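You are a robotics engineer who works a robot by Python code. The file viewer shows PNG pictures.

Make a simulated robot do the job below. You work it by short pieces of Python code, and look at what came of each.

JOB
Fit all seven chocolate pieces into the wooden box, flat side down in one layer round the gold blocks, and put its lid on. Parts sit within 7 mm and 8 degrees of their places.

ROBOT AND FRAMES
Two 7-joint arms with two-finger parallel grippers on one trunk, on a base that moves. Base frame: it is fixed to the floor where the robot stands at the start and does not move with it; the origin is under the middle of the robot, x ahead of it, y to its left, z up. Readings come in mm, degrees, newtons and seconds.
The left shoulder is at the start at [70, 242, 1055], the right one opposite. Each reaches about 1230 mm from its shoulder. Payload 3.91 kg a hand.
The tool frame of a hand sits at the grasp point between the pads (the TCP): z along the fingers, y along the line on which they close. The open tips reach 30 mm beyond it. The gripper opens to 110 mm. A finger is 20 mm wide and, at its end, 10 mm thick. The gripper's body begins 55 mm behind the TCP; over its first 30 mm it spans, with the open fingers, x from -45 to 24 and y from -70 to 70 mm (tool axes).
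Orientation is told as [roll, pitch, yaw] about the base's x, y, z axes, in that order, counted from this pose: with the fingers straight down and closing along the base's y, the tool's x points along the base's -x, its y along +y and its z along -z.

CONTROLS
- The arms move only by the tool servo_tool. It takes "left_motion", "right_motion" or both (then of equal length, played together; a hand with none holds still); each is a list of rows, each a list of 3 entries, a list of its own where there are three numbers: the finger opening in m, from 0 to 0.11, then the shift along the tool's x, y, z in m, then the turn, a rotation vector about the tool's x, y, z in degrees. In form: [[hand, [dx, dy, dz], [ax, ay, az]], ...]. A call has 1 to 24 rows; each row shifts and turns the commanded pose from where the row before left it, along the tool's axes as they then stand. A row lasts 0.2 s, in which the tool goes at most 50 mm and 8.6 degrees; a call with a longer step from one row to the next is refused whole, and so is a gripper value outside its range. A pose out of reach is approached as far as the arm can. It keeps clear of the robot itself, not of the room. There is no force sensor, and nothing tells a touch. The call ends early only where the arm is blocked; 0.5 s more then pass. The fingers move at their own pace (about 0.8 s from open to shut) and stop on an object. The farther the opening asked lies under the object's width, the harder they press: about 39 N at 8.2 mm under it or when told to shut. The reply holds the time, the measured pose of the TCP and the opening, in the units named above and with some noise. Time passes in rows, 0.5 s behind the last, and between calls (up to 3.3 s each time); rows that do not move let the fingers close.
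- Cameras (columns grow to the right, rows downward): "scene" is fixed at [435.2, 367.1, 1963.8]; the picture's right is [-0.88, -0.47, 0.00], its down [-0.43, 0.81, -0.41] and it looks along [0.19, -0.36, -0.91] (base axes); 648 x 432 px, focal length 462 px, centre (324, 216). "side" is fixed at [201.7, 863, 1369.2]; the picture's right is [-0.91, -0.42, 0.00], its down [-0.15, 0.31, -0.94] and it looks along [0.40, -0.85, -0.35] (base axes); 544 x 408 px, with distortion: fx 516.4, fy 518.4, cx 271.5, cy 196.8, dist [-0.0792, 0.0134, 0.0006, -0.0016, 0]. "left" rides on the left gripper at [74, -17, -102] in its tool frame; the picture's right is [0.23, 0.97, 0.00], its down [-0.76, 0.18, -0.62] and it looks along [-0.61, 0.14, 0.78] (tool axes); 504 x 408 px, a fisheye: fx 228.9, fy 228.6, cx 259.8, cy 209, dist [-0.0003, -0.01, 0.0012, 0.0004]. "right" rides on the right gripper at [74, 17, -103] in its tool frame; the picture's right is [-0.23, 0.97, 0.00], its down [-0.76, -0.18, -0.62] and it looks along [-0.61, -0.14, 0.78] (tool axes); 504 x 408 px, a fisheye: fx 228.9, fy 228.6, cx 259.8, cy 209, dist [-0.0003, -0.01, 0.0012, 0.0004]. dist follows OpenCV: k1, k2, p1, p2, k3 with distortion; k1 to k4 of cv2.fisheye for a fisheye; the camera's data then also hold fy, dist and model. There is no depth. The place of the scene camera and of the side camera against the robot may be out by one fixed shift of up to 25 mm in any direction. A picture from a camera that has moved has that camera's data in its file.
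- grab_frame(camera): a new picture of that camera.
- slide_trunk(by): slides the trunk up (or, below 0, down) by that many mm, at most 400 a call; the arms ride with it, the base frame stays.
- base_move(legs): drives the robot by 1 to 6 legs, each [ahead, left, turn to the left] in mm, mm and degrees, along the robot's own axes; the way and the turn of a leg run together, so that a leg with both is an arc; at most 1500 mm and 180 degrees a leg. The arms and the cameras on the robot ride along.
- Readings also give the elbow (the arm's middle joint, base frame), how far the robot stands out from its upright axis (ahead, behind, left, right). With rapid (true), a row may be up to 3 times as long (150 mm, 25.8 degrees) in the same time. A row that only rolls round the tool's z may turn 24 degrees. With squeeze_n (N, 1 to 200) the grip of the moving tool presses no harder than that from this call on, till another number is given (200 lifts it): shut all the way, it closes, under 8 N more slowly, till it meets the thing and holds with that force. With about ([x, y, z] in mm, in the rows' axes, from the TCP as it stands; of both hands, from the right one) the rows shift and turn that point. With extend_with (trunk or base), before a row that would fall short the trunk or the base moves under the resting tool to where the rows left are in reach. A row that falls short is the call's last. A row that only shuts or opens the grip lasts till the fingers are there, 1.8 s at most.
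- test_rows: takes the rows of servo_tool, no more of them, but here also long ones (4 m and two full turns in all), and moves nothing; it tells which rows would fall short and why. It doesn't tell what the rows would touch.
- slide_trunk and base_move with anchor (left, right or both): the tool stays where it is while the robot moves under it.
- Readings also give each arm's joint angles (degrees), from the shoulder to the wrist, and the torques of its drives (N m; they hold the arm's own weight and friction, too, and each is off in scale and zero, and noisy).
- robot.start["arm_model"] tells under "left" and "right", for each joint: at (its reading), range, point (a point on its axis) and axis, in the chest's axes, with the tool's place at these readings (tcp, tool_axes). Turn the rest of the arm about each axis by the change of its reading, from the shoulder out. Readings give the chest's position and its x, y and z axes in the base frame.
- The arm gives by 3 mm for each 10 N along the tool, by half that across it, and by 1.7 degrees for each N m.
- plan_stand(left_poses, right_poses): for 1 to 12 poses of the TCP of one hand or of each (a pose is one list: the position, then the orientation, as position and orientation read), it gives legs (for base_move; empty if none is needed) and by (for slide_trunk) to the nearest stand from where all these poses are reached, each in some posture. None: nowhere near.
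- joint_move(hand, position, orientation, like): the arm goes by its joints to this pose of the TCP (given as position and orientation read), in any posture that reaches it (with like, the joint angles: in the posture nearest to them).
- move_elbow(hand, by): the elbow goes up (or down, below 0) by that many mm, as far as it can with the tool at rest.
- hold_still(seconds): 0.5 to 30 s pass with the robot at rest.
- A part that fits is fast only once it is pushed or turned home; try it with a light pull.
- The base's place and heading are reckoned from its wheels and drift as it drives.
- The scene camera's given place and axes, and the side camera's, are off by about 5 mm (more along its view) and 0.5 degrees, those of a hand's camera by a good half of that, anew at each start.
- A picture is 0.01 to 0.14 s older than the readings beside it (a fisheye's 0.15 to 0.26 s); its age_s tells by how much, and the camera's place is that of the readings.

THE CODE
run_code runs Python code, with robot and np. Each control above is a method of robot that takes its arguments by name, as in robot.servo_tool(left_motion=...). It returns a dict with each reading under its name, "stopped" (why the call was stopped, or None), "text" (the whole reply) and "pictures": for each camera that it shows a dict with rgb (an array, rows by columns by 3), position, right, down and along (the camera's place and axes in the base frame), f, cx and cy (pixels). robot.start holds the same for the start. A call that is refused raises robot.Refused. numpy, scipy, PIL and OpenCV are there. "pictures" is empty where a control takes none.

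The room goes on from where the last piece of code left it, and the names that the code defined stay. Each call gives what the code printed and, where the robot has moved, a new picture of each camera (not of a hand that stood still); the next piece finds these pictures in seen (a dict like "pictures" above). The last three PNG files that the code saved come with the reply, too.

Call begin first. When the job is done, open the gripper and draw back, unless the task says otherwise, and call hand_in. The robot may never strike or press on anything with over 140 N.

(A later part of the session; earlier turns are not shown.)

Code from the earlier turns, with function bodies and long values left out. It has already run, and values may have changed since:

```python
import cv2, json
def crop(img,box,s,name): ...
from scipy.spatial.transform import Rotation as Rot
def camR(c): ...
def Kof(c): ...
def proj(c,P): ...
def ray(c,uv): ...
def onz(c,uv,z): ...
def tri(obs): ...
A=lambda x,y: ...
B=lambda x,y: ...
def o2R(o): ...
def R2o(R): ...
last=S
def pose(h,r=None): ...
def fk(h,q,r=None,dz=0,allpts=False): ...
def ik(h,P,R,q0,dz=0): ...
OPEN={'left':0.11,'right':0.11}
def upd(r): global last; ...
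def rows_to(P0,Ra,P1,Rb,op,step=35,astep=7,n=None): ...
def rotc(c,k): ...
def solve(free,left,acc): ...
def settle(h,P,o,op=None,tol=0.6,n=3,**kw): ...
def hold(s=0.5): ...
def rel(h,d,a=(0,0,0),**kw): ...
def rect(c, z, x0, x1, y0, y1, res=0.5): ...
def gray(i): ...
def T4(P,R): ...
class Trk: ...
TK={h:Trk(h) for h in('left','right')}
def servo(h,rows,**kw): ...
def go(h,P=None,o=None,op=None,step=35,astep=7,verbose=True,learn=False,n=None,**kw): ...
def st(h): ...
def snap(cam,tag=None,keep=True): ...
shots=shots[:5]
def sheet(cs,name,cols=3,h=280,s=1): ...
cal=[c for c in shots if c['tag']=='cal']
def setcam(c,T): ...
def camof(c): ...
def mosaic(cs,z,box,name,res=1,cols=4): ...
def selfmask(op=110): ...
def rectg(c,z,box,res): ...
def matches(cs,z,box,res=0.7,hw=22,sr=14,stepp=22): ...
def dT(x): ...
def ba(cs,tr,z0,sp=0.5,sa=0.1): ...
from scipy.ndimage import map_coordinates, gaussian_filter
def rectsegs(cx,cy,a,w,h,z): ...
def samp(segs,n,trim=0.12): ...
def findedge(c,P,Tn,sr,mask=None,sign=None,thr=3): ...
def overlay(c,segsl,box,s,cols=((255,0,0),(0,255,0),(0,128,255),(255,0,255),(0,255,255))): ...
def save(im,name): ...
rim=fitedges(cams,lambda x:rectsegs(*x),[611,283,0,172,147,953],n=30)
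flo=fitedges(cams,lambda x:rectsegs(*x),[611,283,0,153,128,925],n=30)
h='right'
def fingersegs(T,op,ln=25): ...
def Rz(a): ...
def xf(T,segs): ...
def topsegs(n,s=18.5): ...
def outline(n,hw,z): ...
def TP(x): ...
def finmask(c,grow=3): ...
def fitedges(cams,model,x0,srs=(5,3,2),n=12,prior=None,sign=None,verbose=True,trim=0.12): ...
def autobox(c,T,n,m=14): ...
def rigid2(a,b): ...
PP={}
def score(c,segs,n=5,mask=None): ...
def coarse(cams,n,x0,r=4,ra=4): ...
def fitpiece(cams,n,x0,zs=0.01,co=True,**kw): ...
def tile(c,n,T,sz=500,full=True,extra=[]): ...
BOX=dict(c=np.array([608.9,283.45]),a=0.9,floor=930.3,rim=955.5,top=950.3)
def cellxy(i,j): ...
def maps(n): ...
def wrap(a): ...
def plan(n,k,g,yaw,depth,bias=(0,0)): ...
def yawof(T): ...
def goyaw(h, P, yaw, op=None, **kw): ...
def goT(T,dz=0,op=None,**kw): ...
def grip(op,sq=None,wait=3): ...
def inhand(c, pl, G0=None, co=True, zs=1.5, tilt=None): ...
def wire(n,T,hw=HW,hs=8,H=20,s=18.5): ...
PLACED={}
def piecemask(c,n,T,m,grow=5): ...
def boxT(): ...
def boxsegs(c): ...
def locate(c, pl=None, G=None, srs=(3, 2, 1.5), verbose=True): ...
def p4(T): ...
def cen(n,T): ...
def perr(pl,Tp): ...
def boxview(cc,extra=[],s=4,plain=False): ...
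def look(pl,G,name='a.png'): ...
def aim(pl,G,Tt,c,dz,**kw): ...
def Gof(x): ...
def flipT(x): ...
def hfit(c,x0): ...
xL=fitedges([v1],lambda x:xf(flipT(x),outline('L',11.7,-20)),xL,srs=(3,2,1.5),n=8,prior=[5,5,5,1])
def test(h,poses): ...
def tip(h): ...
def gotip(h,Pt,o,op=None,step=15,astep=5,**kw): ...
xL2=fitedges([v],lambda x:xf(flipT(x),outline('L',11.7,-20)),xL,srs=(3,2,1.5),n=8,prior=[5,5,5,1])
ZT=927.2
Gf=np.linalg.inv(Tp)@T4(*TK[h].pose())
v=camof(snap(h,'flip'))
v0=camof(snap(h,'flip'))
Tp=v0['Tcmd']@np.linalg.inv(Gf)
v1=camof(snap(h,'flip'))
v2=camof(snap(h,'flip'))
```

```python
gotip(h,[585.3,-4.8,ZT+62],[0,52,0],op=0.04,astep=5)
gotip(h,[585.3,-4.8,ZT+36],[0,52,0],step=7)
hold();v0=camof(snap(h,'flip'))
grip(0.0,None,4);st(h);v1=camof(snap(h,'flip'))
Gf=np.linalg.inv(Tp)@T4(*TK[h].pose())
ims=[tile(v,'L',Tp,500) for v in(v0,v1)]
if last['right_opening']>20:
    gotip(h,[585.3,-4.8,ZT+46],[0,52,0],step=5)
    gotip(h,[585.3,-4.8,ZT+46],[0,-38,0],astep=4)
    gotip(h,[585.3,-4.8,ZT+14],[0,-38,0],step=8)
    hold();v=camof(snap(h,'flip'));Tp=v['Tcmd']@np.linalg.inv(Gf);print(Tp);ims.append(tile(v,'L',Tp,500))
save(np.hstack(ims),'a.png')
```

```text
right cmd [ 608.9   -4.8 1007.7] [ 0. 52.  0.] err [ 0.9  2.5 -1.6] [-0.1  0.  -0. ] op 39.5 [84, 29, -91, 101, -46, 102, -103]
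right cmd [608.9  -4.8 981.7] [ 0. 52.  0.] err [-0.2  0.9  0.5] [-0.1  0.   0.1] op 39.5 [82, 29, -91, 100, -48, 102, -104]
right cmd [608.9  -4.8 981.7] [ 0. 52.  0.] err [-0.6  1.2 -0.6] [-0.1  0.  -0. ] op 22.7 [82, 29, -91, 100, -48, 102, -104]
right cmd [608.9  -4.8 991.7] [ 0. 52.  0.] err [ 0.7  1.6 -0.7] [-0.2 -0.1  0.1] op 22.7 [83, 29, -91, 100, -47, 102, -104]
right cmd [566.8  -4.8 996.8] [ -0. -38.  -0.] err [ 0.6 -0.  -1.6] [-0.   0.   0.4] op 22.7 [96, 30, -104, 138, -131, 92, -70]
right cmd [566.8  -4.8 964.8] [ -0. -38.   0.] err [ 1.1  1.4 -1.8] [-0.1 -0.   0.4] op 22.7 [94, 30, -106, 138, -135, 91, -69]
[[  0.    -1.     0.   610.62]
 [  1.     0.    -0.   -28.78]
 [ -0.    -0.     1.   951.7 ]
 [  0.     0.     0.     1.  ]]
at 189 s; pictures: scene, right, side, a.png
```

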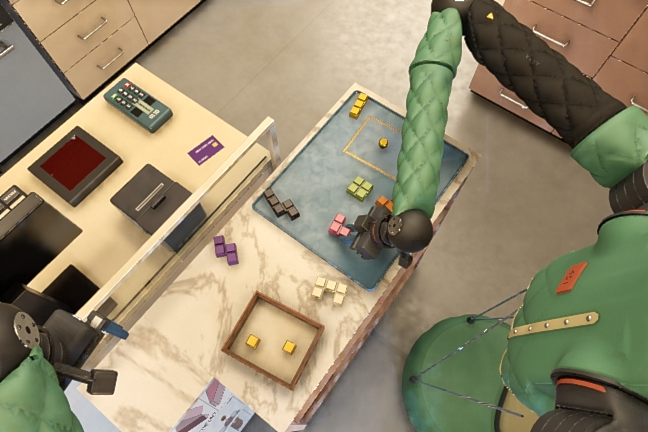

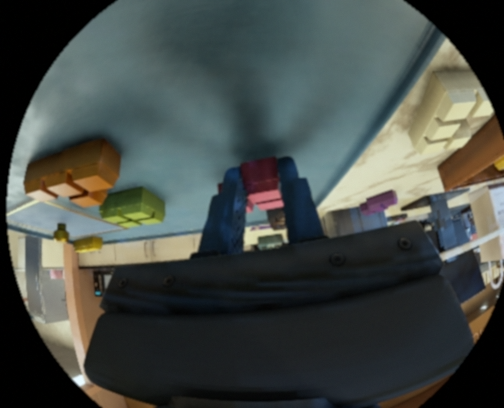

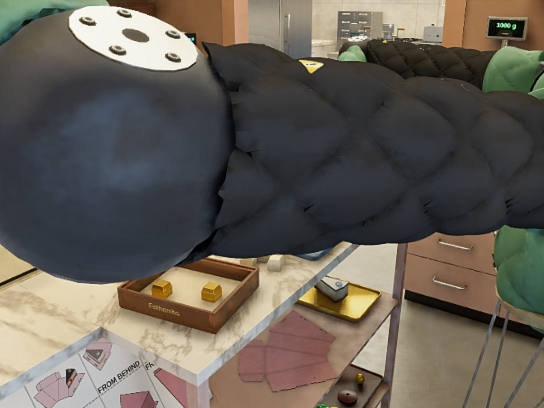

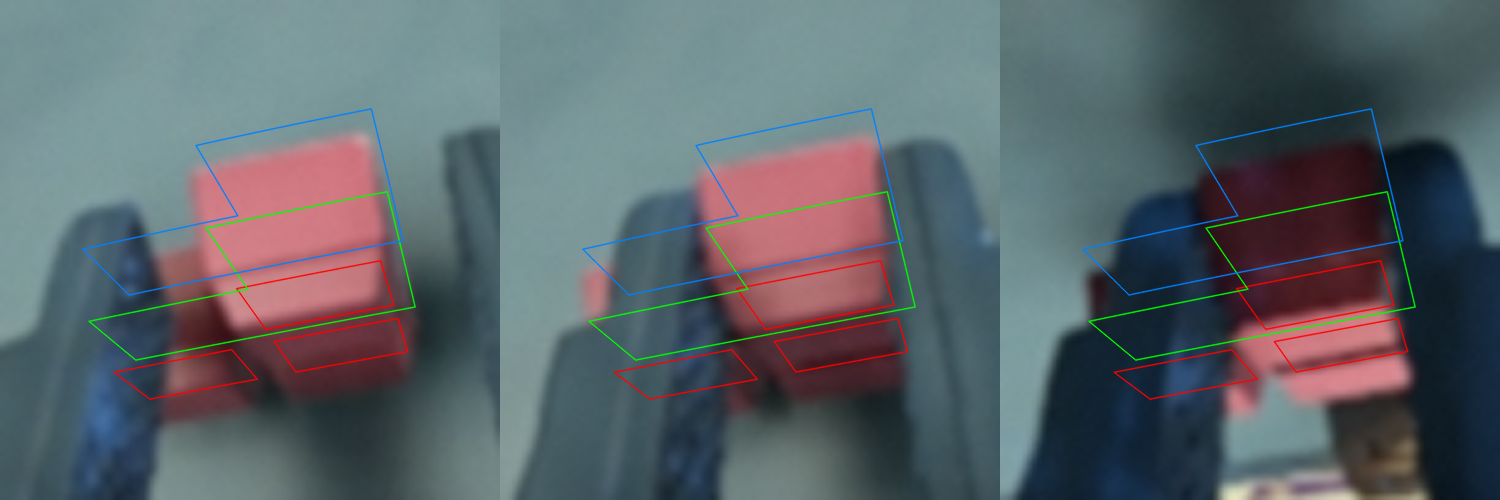

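```python
gotip(h,[585.3,-4.8,ZT+8.5],[0,-38,0],step=3)
grip(0.038);hold();v0=camof(snap(h,'flip'))
gotip(h,[585.3,-4.8,ZT+45],[0,-38,0],step=10);hold();v1=camof(snap(h,'flip'))
gotip(h,[610,-10,ZT+50],[0,0,0]);hold();v2=camof(snap(h,'flip'))
goyaw(h,[605,-20,1005],-90,op=0.07,learn=True);hold();v3=camof(snap(h,'flip'))
x=np.array([610.6,-29,90,947.]);x=fitpiece([v2,v3],'L',x,zs=3)
for v in(v1,v2,v3): fitpiece([v],'L',x,zs=3,co=False)
x=fitpiece([v1,v2,v3],'L',x,zs=3,co=False);PP['L']=x
save(np.hstack([tile(v,'L',TP(x),450) for v in(v0,v1,v2,v3)]),'a.png')
```

```text
right cmd [566.8  -4.8 959.3] [ -0. -38.   0.] err [ 1.9  0.8 -1.4] [-0.2 -0.   0.4] op 22.7 [93, 30, -107, 137, -136, 91, -69]
right cmd [566.8  -4.8 995.8] [ -0. -38.   0.] err [ 0.8  0.5 -1.6] [-0.2  0.2  0.3] op 37.6 [96, 30, -104, 138, -131, 92, -70]
right cmd [ 610.   -10.  1007.2] [ 0.  0. -0.] err [ 1.3 -1.2 -1.9] [0.2 0.3 0.3] op 37.6 [94, 34, -95, 121, -89, 86, -93]
right cmd [ 605.  -20. 1005.] [ -0.   0. -90.] err [-0.3 -0.4 -1.7] [-0.   0.2  0.1] op 69.6 [94, 34, -96, 122, -89, 85, -3]
[612.95 -30.83  89.69 946.24] n 115 med 0.2
[609.28 -29.25  89.64 949.69] n 66 med 0.2
[611.91 -30.87  89.5  948.56] n 45 med 0.06
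[612.99 -30.28  89.26 947.82] n 74 med 0.18
[612.91 -30.26  89.92 947.42] n 161 med 0.35
at 199 s; pictures: scene, right, side, a.png
```

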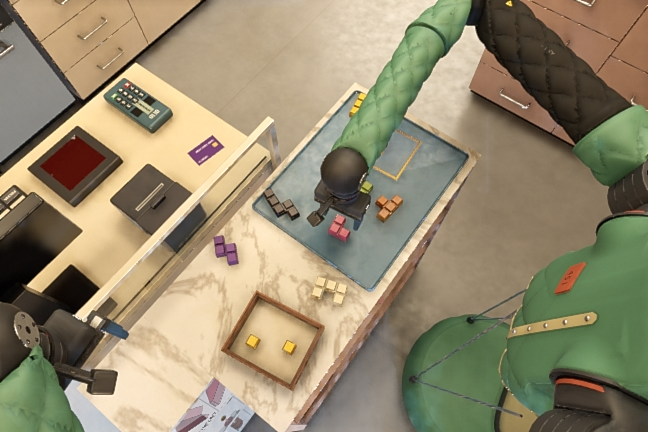

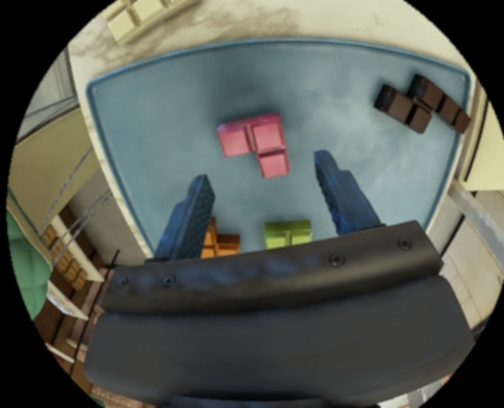

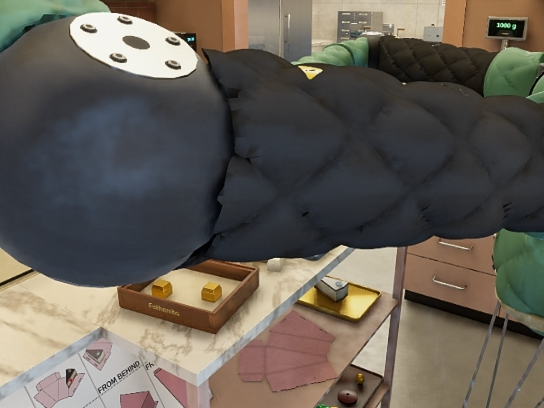

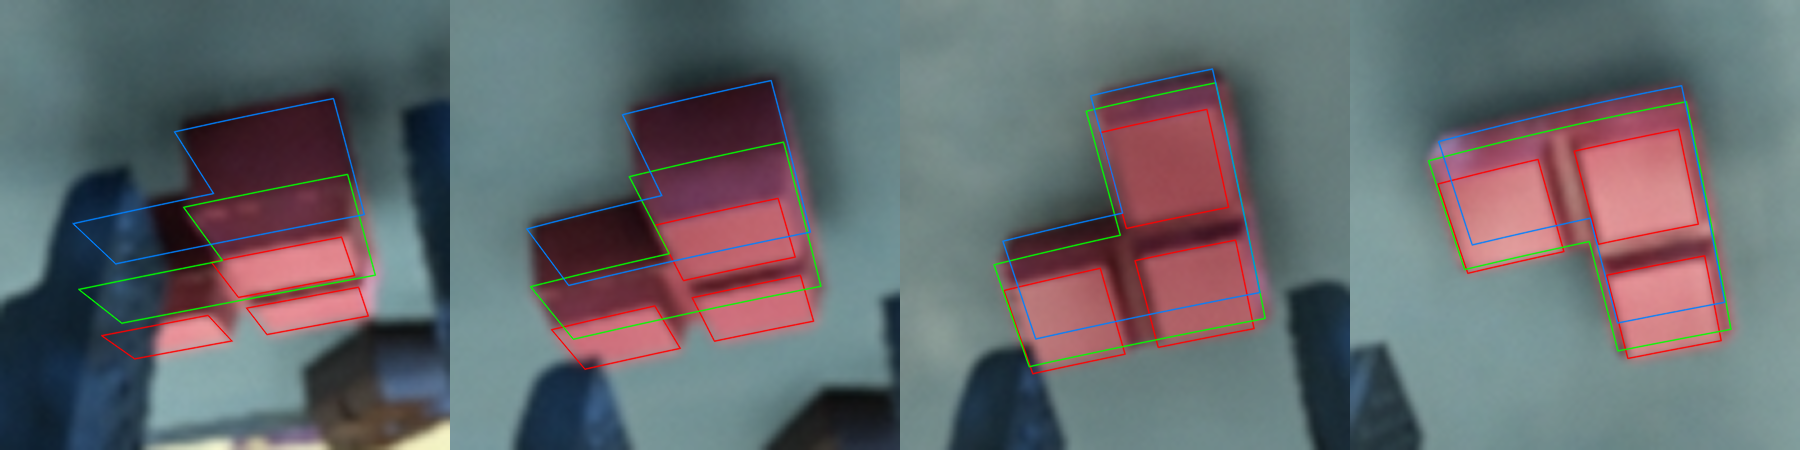

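```python
cams=[camof(c) for c in cal]
B=boxT()
# colour profile across each wall on planes of different heights, averaged along the wall, for all views
def wallprof(c,k,z,d):
    ax=[(0,-1),(1,0),(0,1),(-1,0)][k];ax=np.array(ax,float);t=np.array([-ax[1],ax[0]]);half=62.5 if k%2==0 else 75
    s=np.linspace(-40,40,33);P=(half+d)[:,None,None]*ax+s[None,:,None]*t
    P=np.concatenate([P,np.full(P.shape[:2]+(1,),z)],2).reshape(-1,3)@B[:3,:3].T+B[:3,3]
    uv=proj(c,P);m=finmask(c,7);ok=(m[np.clip(uv[:,1].astype(int),0,407),np.clip(uv[:,0].astype(int),0,503)]>0)&(uv[:,1]>3)
    v=map_coordinates(c['rgb'][...,0].astype(float),uv[:,::-1].T,order=3,mode='nearest').reshape(len(d),-1);ok=ok.reshape(len(d),-1).all(0)
    p=(np.linalg.inv(B)@np.r_[c['position'],1]);slope=(half-p[:2]@ax)/(p[2]-z)
    return (v[:,ok].mean(1) if ok.sum()>8 else None),slope
d=np.arange(-22,16,0.1)
rowsI=[]
for k in range(4):
    L_=[wallprof(c,k,952,d) for c in cams];L_=sorted([l for l in L_ if l[0] is not None],key=lambda l:l[1])
    im=np.zeros((330,len(d)*4,3),np.uint8)
    for v,sl in L_:
        y=int((sl+0.1)*280);im[max(y-4,0):y+4]=np.repeat(np.clip(v*1.6,0,255),4)[None,:,None]
    for dd in(0,5,10): cv2.line(im,(int((dd+22)*40),0),(int((dd+22)*40),329),(255,0,0),1)
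    rowsI.append(im)
save(np.vstack(rowsI),'a.png')
led=fitedges(cams,lambda x:rectsegs(*x),[608.9,283.45,0.9,153,128,952],n=30,srs=(1.75,1.5,1.25))
```

```text
[608.83 283.41   1.01 152.38 127.46 952.08] n 1171 med 0.27
at 199 s; pictures: a.png
```

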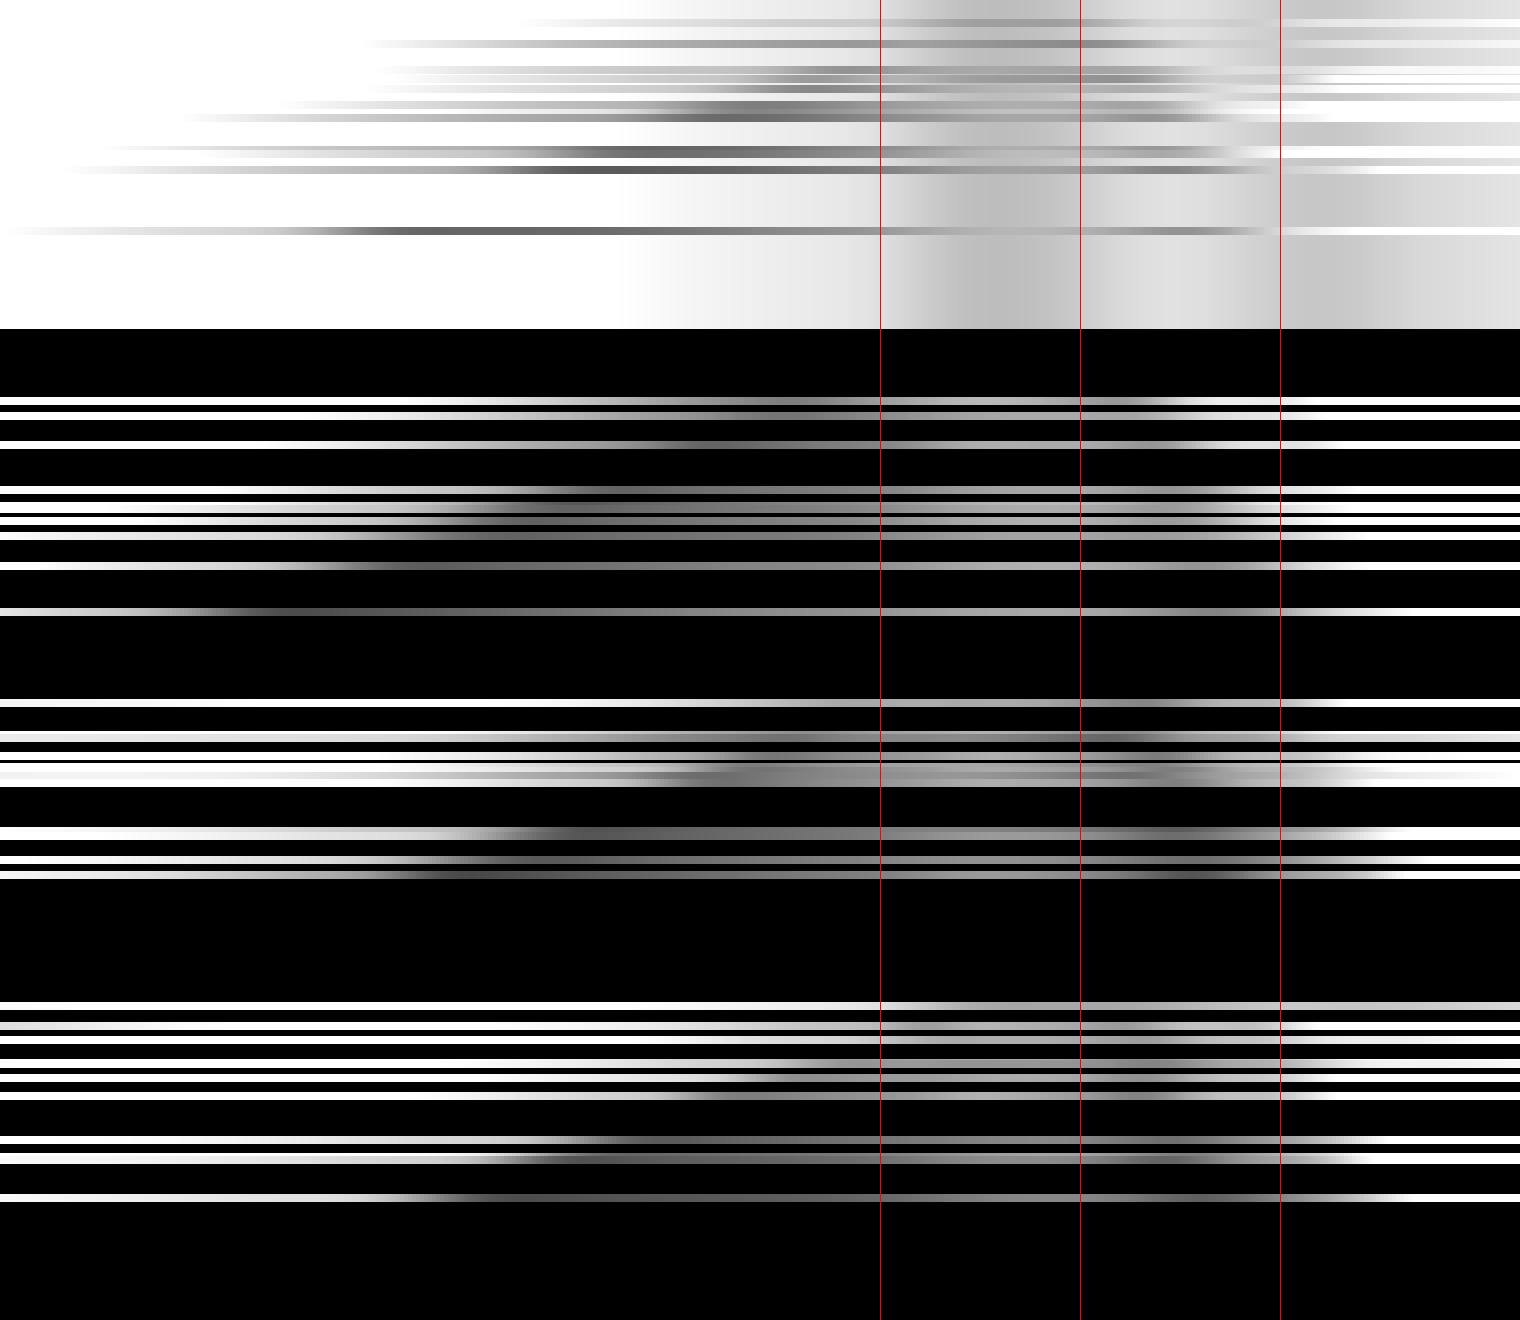

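```python
def boxsegs(c):
    B=boxT();p=np.linalg.inv(B)@np.r_[c['position'],1]
    ins=lambda w,hh,m:[p[1]>-hh/2+m,p[0]<w/2-m,p[1]<hh/2-m,p[0]>-w/2+m]
    r=[s for s,k in zip(rectsegs(0,0,0,rim[3],rim[4],rim[5]),ins(rim[3],rim[4],3)) if k]
    r+=[s for s,k in zip(rectsegs(0,0,0,152.2,127.2,952.1),ins(152,127,-3)) if not k]
    f=[s for s,k in zip(rectsegs(0,0,0,flo[3],flo[4],flo[5]),ins(flo[3],flo[4],12)) if k]
    g=rectsegs(37.5,25,0,18.3,18.3,BOX['top'])+rectsegs(-37.5,0,0,18.3,18.3,BOX['top'])
    return xf(B,r),xf(B,f),xf(B,g)
Trk.fit.__defaults__=(16,)
for c in [s for s in shots if s['tag']=='boxL']: locate(c)
def pick(pl,op,zs=1.0,co=True,force=0.0):
    n=pl['n'];Tg=TP(PP[n])@pl['G']
    goT(Tg,45,op=op,learn=True);hold();c1=camof(snap(h,n))
    x=fitpiece([c1],n,PP[n],zs=zs,co=co);Tg=TP(x)@pl['G']
    goT(Tg,pl['depth']+6,step=12,learn=True);hold();c2=camof(snap(h,n))
    x=fitpiece([c2],n,x,zs=zs,co=False);PP[n]=x;Tg=TP(x)@pl['G']
    save(np.hstack([tile(c,n,TP(x),600,extra=[fingersegs(Tg,c['op'],1)]) for c in(c1,c2)]),'a.png')
    return Tg
def take(pl,Tg,lift=6):
    n=pl['n']
    goT(Tg,0,step=8);hold();c3=snap(h,n);_,_,x3=inhand(c3,pl,co=False)
    grip(0.0,None,4);st(h)
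    c4=snap(h,n);G,cc4,x4=inhand(c4,pl)
    goT(Tg,lift,step=4);hold(2);c5=snap(h,n);G,cc5,x5=inhand(c5,pl,G,co=False,tilt=True);print('opening',last['right_opening'])
    save(np.hstack([tile(cc4,n,TP(x4),600),tile(cc5,n,TP(x4),600)]),'b.png')
    return x3,x4,x5
pl=plan('L',0,(5,2.5),-180,16.5,bias=(0.4,0))
Tg=pick(pl,0.066)
xs3=take(pl,Tg)
```

```text
locate [-1.04 -0.42 -1.27 -0.03 -0.01  0.2 ] [85, 32, 9] med 0.17
locate [-0.77  0.91 -0.65 -0.04  0.02  0.37] [82, 29, 0] med 0.15
right cmd [ 600.5   -5.2 1005.5] [ -0.  -0. -90.] err [ 0.3 -0.6 -1.9] [0.  0.2 0.3] op 65.4 [94, 33, -95, 122, -89, 85, -1]
[612.86 -30.5   88.92 946.84] n 70 med 0.13
right cmd [600.9  -5.3 982.8] [  0.    0.  -91.1] err [ 0.5  0.1 -0.6] [ 0.2 -0.   0.2] op 65.4 [93, 33, -96, 122, -91, 84, 0]
[612.83 -30.84  88.89 946.57] n 70 med 0.18
right cmd [600.8  -5.6 960.1] [  0.   -0.  -91.1] err [ 1.8  0.6 -2.1] [0.  0.2 0. ] op 65.4 [91, 33, -97, 122, -93, 84, 0]
[ 24.33  12.01 180.39 -12.43] n 74 med 0.23
  nominal [ 25.   12.5 180.  -13.5] diff [-0.67 -0.49  0.39  1.07]
right cmd [600.8  -5.6 960.1] [  0.   -0.  -91.1] err [ 1.4  0.7 -1.8] [-0.1  0.2  0. ] op 47.9 [91, 33, -97, 122, -93, 84, 0]
[ 25.39  12.04 179.11 -13.09] n 60 med 0.21
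  nominal [ 25.   12.5 180.  -13.5] diff [ 0.39 -0.46 -0.89  0.41]
right cmd [600.8  -5.6 966.1] [  0.   -0.  -91.1] err [ 0.8  0.8 -2.3] [-0.1  0.1  0. ] op 47.9 [92, 33, -97, 122, -92, 84, 0]
[ 25.46  12.12 179.46 -13.22] n 59 med 0.11
  nominal [ 25.39  12.04 179.11 -13.09] diff [ 0.07  0.08  0.35 -0.13]
  with tilt [ 25.51  12.01 178.93 -13.17   1.08   0.06] n 65 med 0.12
opening 47.9
at 207 s; pictures: scene, right, side, a.png, b.png
```

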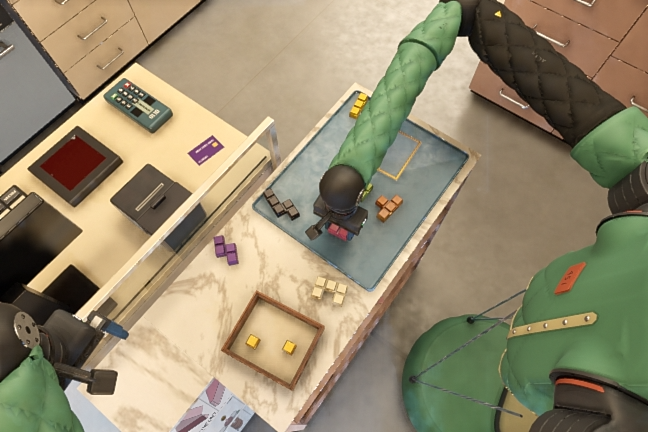

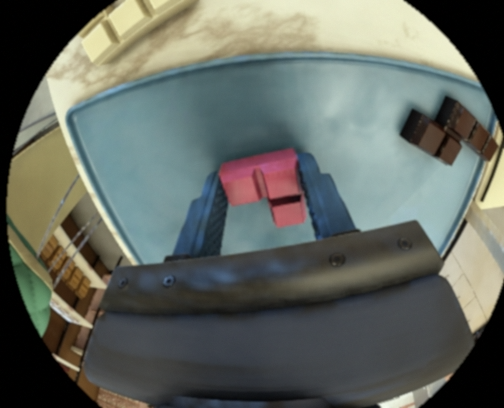

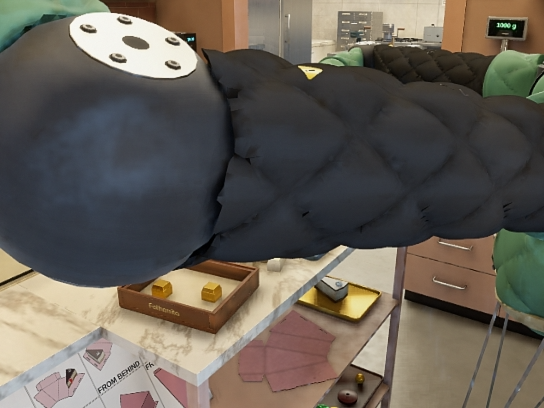

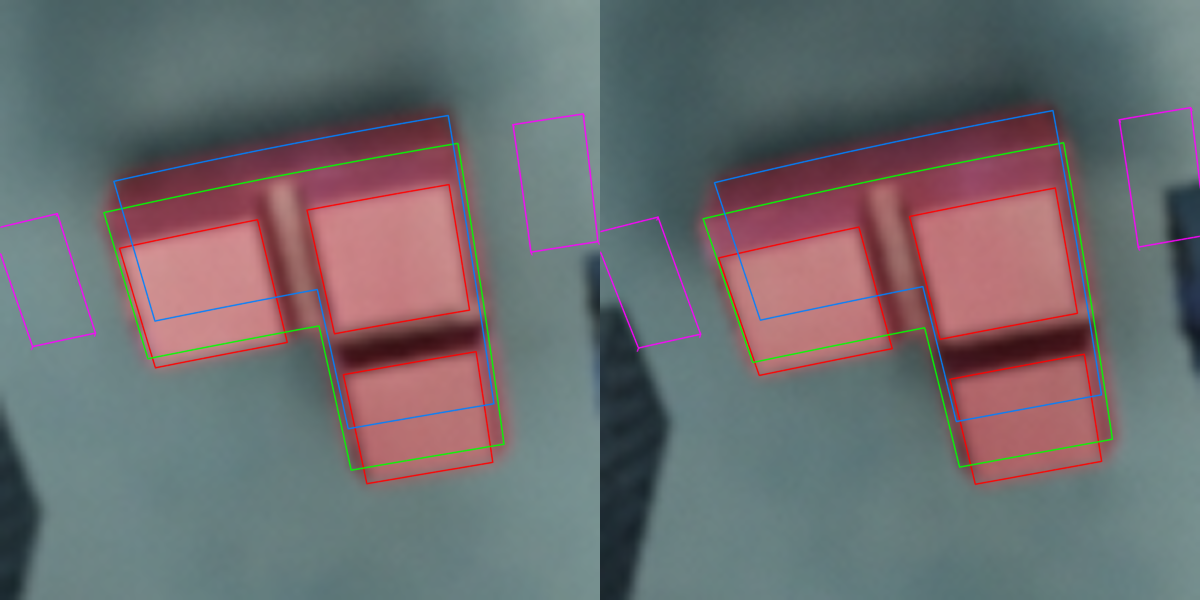

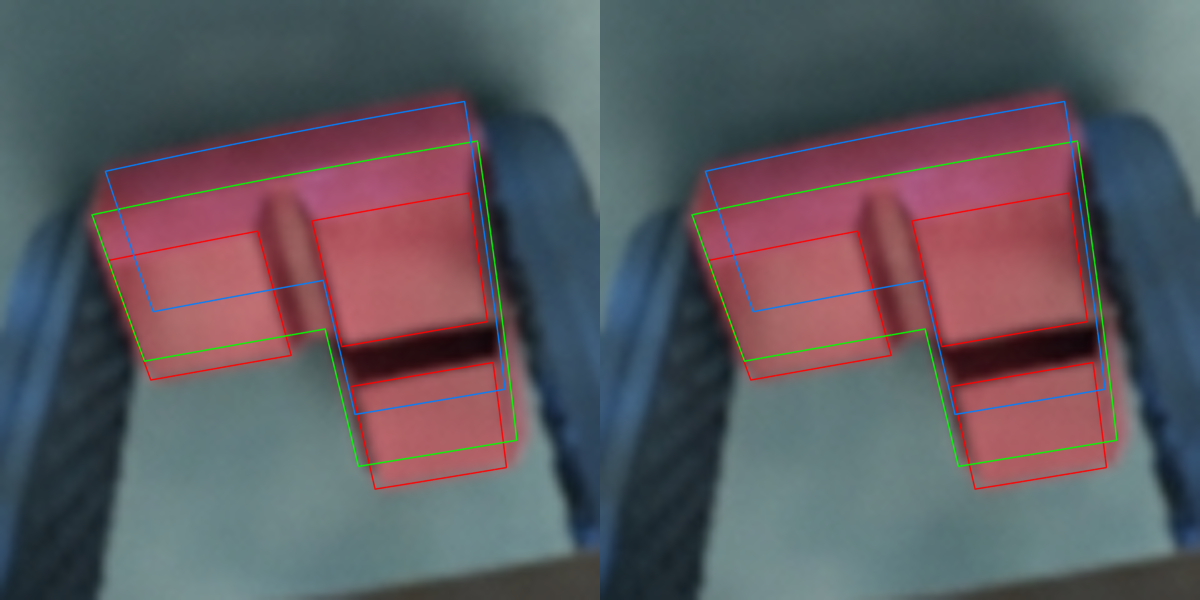

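```python
G=Gof([24.6,12.8,180.2,-12.7])
def carry(pl,G,via=(),z=None):
    Tw=pl['Tt']@G;z=z or Tw[2,3]+36;P0,R_=TK[h].pose();y0=wrap(R2o(R_)[2]);w=last['right_opening']
    goyaw(h,[P0[0],P0[1],z],y0,step=10,verbose=False)
    pts=[np.r_[P0[:2],z]]+[np.r_[v,z] for v in via]+[np.r_[Tw[:2,3],z]]
    Ls=np.r_[0,np.cumsum([np.linalg.norm(b-a) for a,b in zip(pts,pts[1:])])];m=int(np.ceil(Ls[-1]/170))
    ss=sorted(set(np.round(np.r_[np.linspace(0,Ls[-1],m+1)[1:],Ls[1:]],3)))
    for s in ss:
        P=[np.interp(s,Ls,np.array(pts)[:,k]) for k in range(3)]
        goyaw(h,P,y0+(yawof(Tw)-y0)*s/Ls[-1],step=18,astep=6,learn=True)
        if abs(last['right_opening']-w)>0.8: raise RuntimeError('grip changed')
carry(pl,G,via=[(660,110)])
Tt,c=look(pl,G,'b.png')
aim(pl,G,Tt,c,28,step=8)
Tt,c=look(pl,G);_=inhand(c,pl,G,co=False)
```

```text
right cmd [660.1 110.  999. ] [   0.     0.  -127.2] err [ 0.5  0.1 -0.6] [ 0.   0.  -0.1] op 47.9 [93, 20, -95, 107, -89, 85, 35]
right cmd [661.8 138.8 998.9] [  -0.     0.  -135.2] err [ 1.6  1.2 -2. ] [ 0.2  0.1 -0. ] op 47.9 [93, 17, -95, 105, -88, 85, 43]
right cmd [671.3 297.1 998.7] [   0.     0.  -179.3] err [ 0.8  0.5 -1.5] [-0.1  0.  -0.1] op 47.9 [94, 0, -95, 89, -87, 85, 88]
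locate [-0.55  1.63 -1.62 -0.02 -0.02  0.11] [68, 19, 0] med 0.13
piece error [-0.44  1.6  34.1   0.12]
right cmd [671.8 295.5 992.6] [   0.     0.  -179.4] err [-0.5  1.3 -2. ] [-0.1  0.2  0.2] op 47.9 [93, 0, -95, 89, -87, 85, 88]
locate [-0.73  0.75 -1.46 -0.02 -0.01  0.17] [68, 14, 0] med 0.14
piece error [-0.17 -0.89 28.16  0.06]
[  24.6    12.97 -179.31  -12.24] n 62 med 0.19
  nominal [  24.6   12.8 -179.8  -12.7] diff [-0.    0.17  0.49  0.46]
at 216 s; pictures: scene, right, side, b.png, a.png
```

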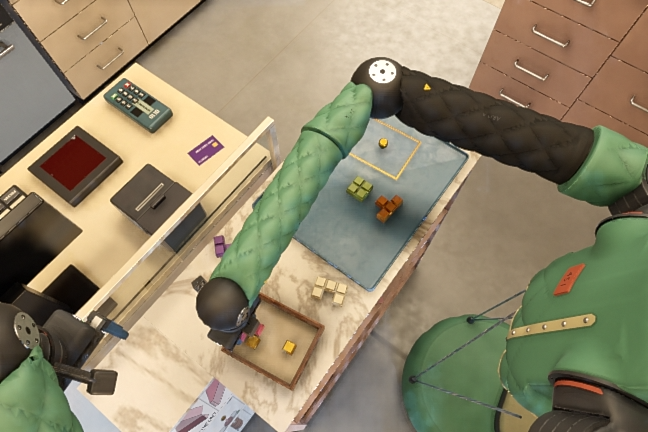

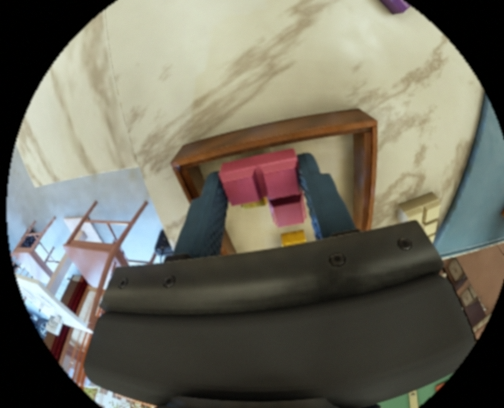

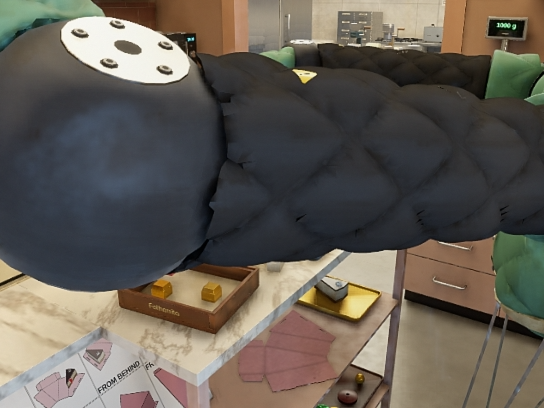

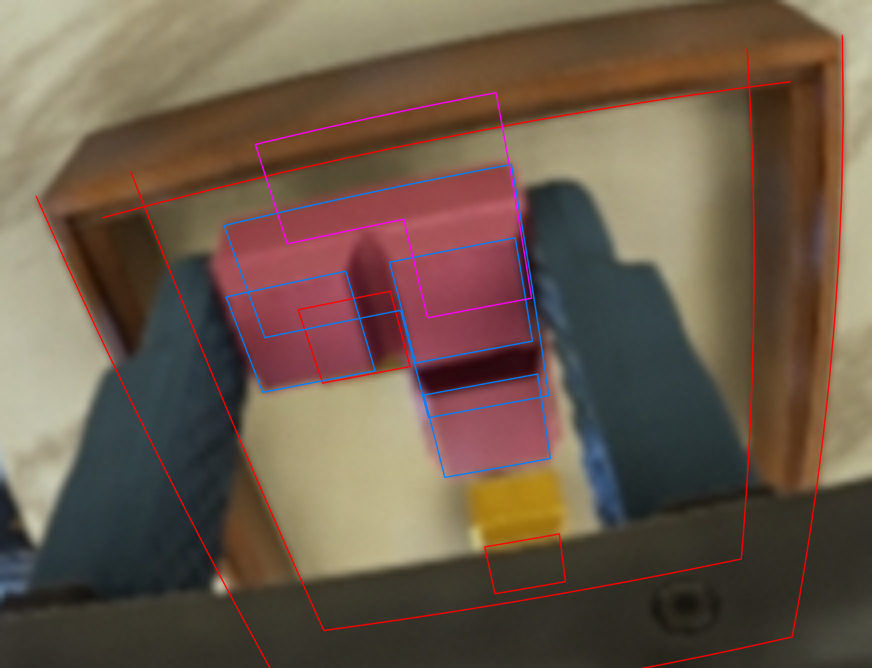

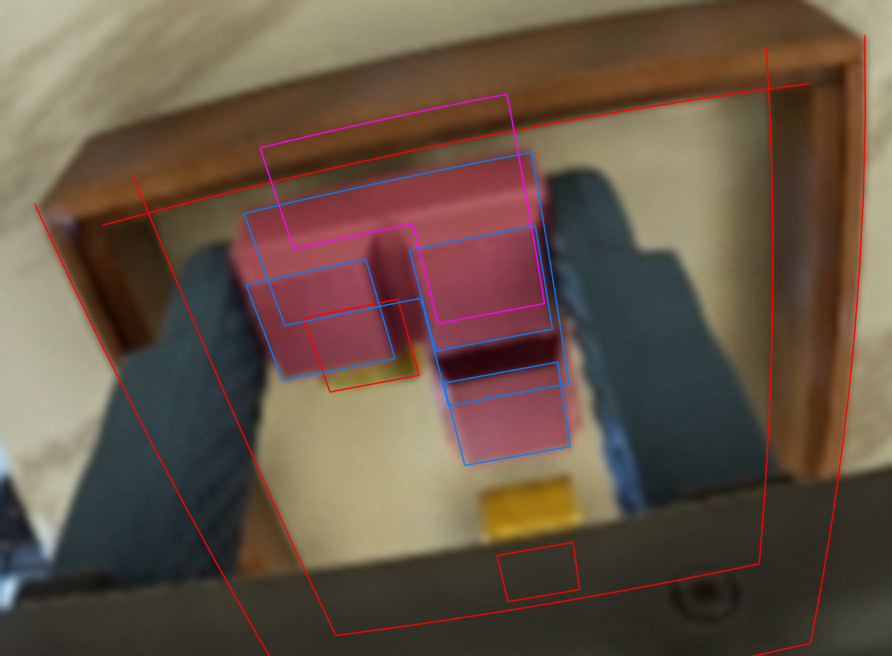

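```python
def aim(pl,G,Tt,c,dz,off=(0,0),gain=0.8,**kw):
    want=pl['Tt']@G;Tc=c['Tcmd']
    d=want[:3,3]+[off[0],off[1],dz]-Tt[:3,3];d[:2]*=gain
    P0,R_=TK[h].pose();Tc0=TK[h].T0@c['C']
    y=yawof(Tc0)+gain*((yawof(want)-yawof(Tt)+180)%360-180)
    kw.setdefault('step',4)
    goyaw(h,Tc0[:3,3]+d,y,**kw)
for dz,off in[(23.5,(-0.6,0)),(17,(-0.5,0)),(9,(0,0)),(3,(0,0))]:
    aim(pl,G,Tt,c,dz,off);Tt,c=look(pl,G);e=perr(pl,Tt@np.linalg.inv(G))
    if abs(e[2]-dz)>1.2 or np.abs(e[:2]-off).max()>1.2: print('off');break
```

```text
right cmd [671.5 296.2 988. ] [   0.     0.  -179.5] err [ 0.1  0.5 -1.6] [-0.1 -0.   0.2] op 47.9 [93, 0, -95, 89, -87, 84, 88]
locate [-0.57  0.72 -1.12 -0.03 -0.01  0.2 ] [48, 15, 5] med 0.16
piece error [-0.35 -0.23 23.84  0.04]
right cmd [671.3 296.4 981.1] [   0.     0.  -179.5] err [-0.7  0.5 -0.3] [-0.1 -0.1  0.2] op 47.9 [93, 0, -96, 89, -88, 84, 88]
locate [-0.73  1.24 -0.97 -0.07 -0.02  0.09] [46, 14, 7] med 0.21
piece error [-0.63  0.48 17.15 -0.11]
right cmd [671.8 296.  973. ] [   0.     0.  -179.4] err [-0.3  1.4 -0.3] [-0.1 -0.1  0.1] op 47.9 [92, 0, -96, 89, -88, 84, 88]
locate [-0.45  1.54 -1.01 -0.14  0.01 -0.09] [40, 14, 10] med 0.27
piece error [ 0.14  0.39  8.97 -0.2 ]
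right cmd [671.7 295.7 967. ] [   0.     0.  -179.2] err [-0.6  0.5 -0.9] [-0.1 -0.1 -0.1] op 47.9 [92, 0, -96, 89, -88, 83, 88]
locate [-0.51  1.21 -1.63 -0.04 -0.01 -0.18] [39, 13, 13] med 0.3
piece error [-0.04 -0.24  2.39 -0.13]
at 221 s; pictures: scene, right, side, a.png
```

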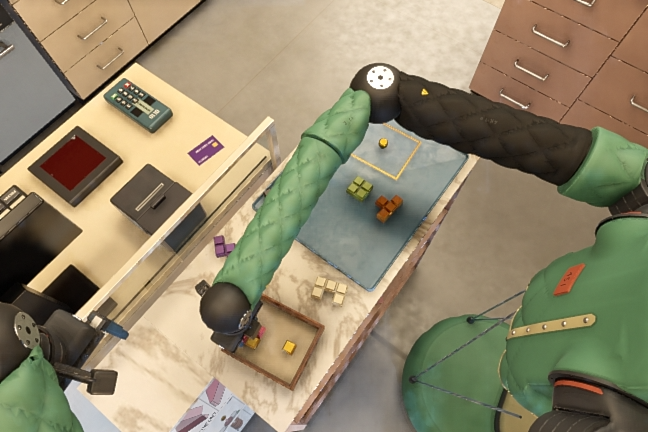

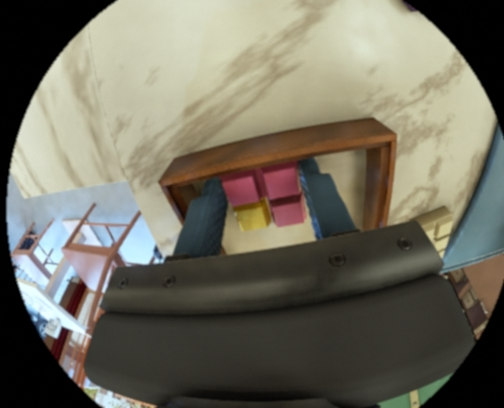

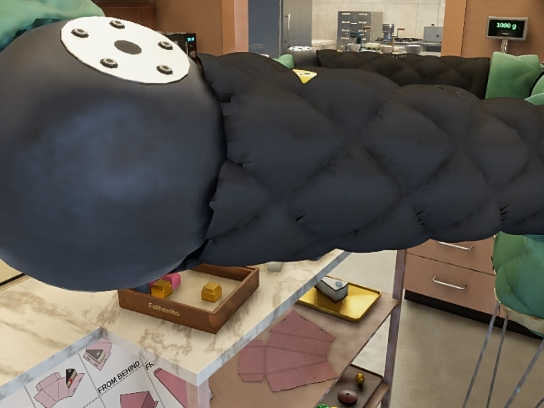

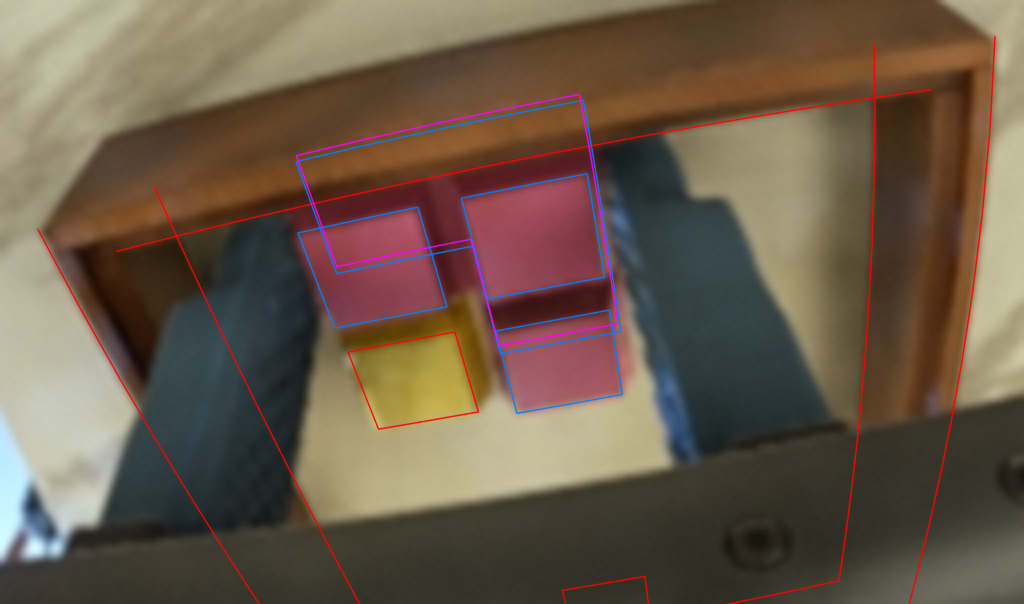

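```python
def relz(dz,step=5,**kw):
    P,R_=TK[h].pose();go(h,P+[0,0,dz],R_,step=step,**kw)
def inspect(new=None,views=(([635,270,1015],0),([610,262,1015],-90)),name='a.png',op=0.11):
    cc=[]
    for P,y in views:
        goyaw(h,P,y,op=op,learn=True,verbose=False);hold();c=snap(h,'insp');Tt,v=locate(c);cc.append(v)
    if new: PLACED[new['n']]=new['Tt'].copy()
    for n in PLACED:
        x=fitpiece(cc,n,p4(PLACED[n]),zs=1.0,co=(new is not None and n==new['n']),verbose=False);PLACED[n]=TP(x)
        k,o=min(maps(n),key=lambda m:abs((x[2]-90*m[0]+180)%360-180));T0_=TP([*cellxy(*o),BOX['a']+90*k,BOX['top']])
        print(n,'off nominal (x,y,z,yaw)',perr(dict(n=n,Tt=T0_),PLACED[n]))
    ims=[boxview(v,s=4) for v in cc];H=max(i.shape[0] for i in ims)
    save(np.hstack([np.pad(i,((0,H-i.shape[0]),(0,0),(0,0))) for i in ims]),name)
    return cc
relz(-2.3);grip(0.054);st(h)
relz(45,step=8)
cc=inspect(pl,views=(([610,262,1015],-90),([635,270,1015],0)))
```

```text
right cmd [671.7 295.7 964.7] [   0.     0.  -179.2] err [ 0.2  0.7 -2. ] [-0.1 -0.1 -0.1] op 47.9 [92, 0, -96, 89, -88, 83, 88]
right cmd [671.7 295.7 964.7] [   0.     0.  -179.2] err [ 0.1  0.9 -0. ] [-0.2  0.1 -0.1] op 53.5 [92, 0, -96, 89, -88, 83, 88]
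right cmd [ 671.7  295.7 1009.7] [   0.     0.  -179.2] err [-0.1  0.3 -0.3] [-0.2  0.1 -0.1] op 53.5 [94, 0, -94, 89, -86, 86, 88]
locate [-0.72  0.44 -0.86 -0.28  0.08  0.13] [132, 58, 48] med 0.18
locate [ 0.09  0.31 -1.05 -0.06  0.11 -0.07] [130, 82, 48] med 0.12
L off nominal (x,y,z,yaw) [ 0.79 -1.65  0.46  0.01]
at 232 s; pictures: scene, right, side
```

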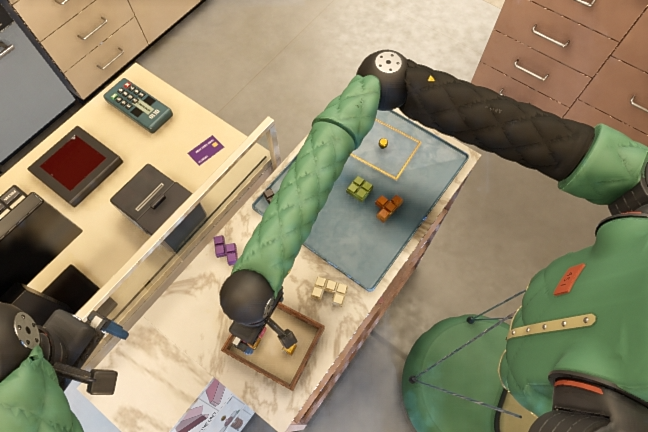

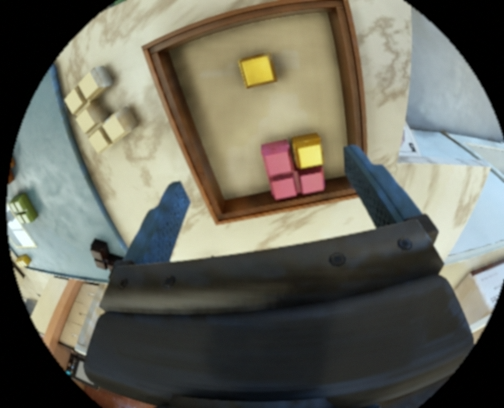

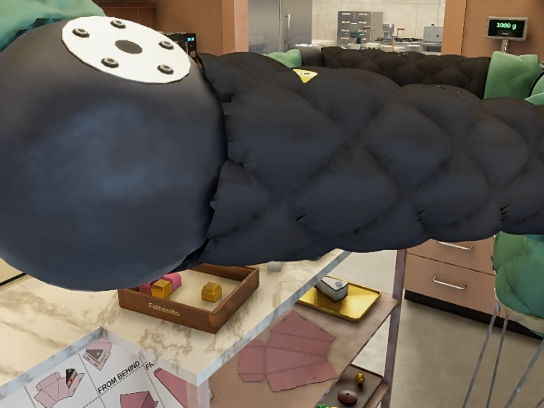

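```python
for v in cc:
    x=fitpiece([v],'L',p4(PLACED['L']),zs=0.01,co=False);print(perr(pl,TP(x)))
Tt,c=Tt,c
ims=[tile(v,'L',PLACED['L'],700,extra=[sum(boxsegs(v),[])]) for v in cc]
save(np.hstack(ims),'v1.png')
save(np.hstack([rect(v,950.3,620,700,250,350,res=0.125) for v in cc]),'v2.png')
```

```text
[647.19 282.4    1.06 950.76] n 73 med 0.19
[ 0.37 -1.6   0.46  0.16]
[647.19 282.38   0.54 950.76] n 67 med 0.24
[ 0.45 -1.77  0.46 -0.36]
at 232 s; pictures: v1.png, v2.png
```

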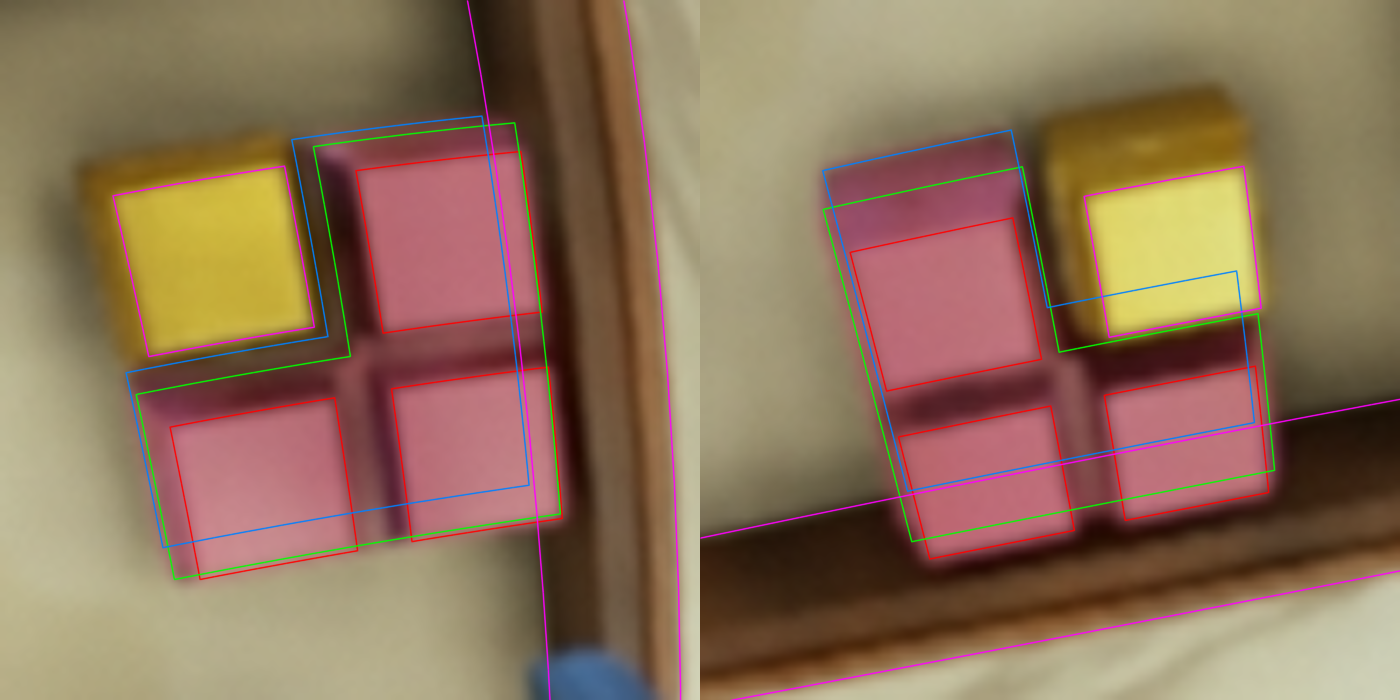

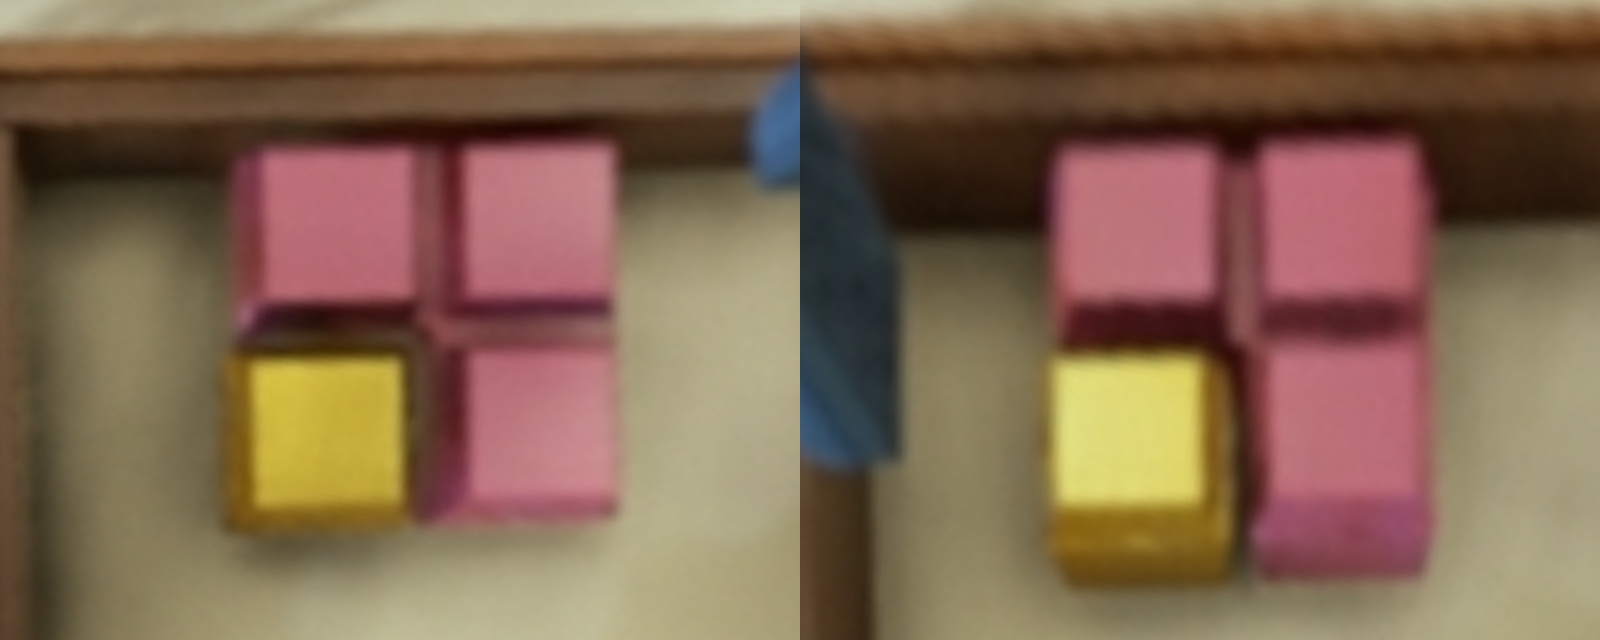

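```python
bl=[s for s in shots if s['tag']=='boxL'][-3:]
Tt,v=locate(bl[-1],pl,G)
xg=fitedges([v],lambda x:rectsegs(x[0],x[1],0.9,x[2],x[2],950.3),[*cellxy(4,3),18.3],srs=(2,1.5),n=8,trim=0.2);print(xg[:2]-cellxy(4,3))
xp=fitpiece([v],'L',p4(Tt@np.linalg.inv(G)),zs=0.01,co=False);print(perr(pl,TP(xp)))
save(np.hstack([rect(v,z,620,700,250,350,res=0.125) for z in(950.3,952.7)]),'v2.png')
def wallfit(v,seg,sr=2.5):
    P,Tn=samp([seg],60,0.03);m=finmask(v,5);piecemask(v,'L',Tt@np.linalg.inv(G),m);e=findedge(v,P,Tn,sr,m,None,6)
    r=((proj(v,P)-e[0])*e[1]).sum(1);return r[e[2]].round(1)
for grp in boxsegs(v)[:2]:
    for s in grp: print(np.round((s[0]+s[1])/2),wallfit(v,s))
```

```text
locate [-0.51  1.21 -1.63 -0.04 -0.01 -0.18] [39, 13, 13] med 0.3
[645.83 309.1   18.17] n 26 med 0.12
[-0.17  0.06]
[646.49 283.69   1.41 952.69] n 66 med 0.2
[-0.38 -0.21  2.39  0.51]
[610. 211. 956.] [-0.1 -0.2 -0.  -0.2 -0.  -0.1 -0.1 -0.1 -0.2 -0.2 -0.3 -0.2 -0.3 -0.1 -0.4 -0.3 -0.2 -0.3 -0.4 -0.5 -0.7 -0.4 -0.5 -0.4 -0.3]
[608. 356. 956.] [0.3 0.1 0.2 0.3 0.3 0.3 0.1 0.1 0.2]
[524. 282. 956.] []
[685. 285. 952.] [ 0.2  0.4  0.4  0.1  0.5 -0.1 -0.2 -0.2 -0.3 -0.3 -0.3 -0.4 -0.2 -0.4 -0.3 -0.3 -0.4 -0.3 -1.   0.3  1.   0.5  0.7  0.5  0.5]
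[610. 220. 931.] [1.  1.  0.9 0.7 0.8 0.9 0.9 0.6 0.5 0.6 0.7 0.4 0.7 0.5 0.5 0.6 0.3 0.4 0.4 0.4 0.3 0.2 0.2 0.3 0.4 0.5]
[608. 347. 931.] [0.  0.2]
[533. 282. 931.] []
at 232 s; pictures: v2.png
```

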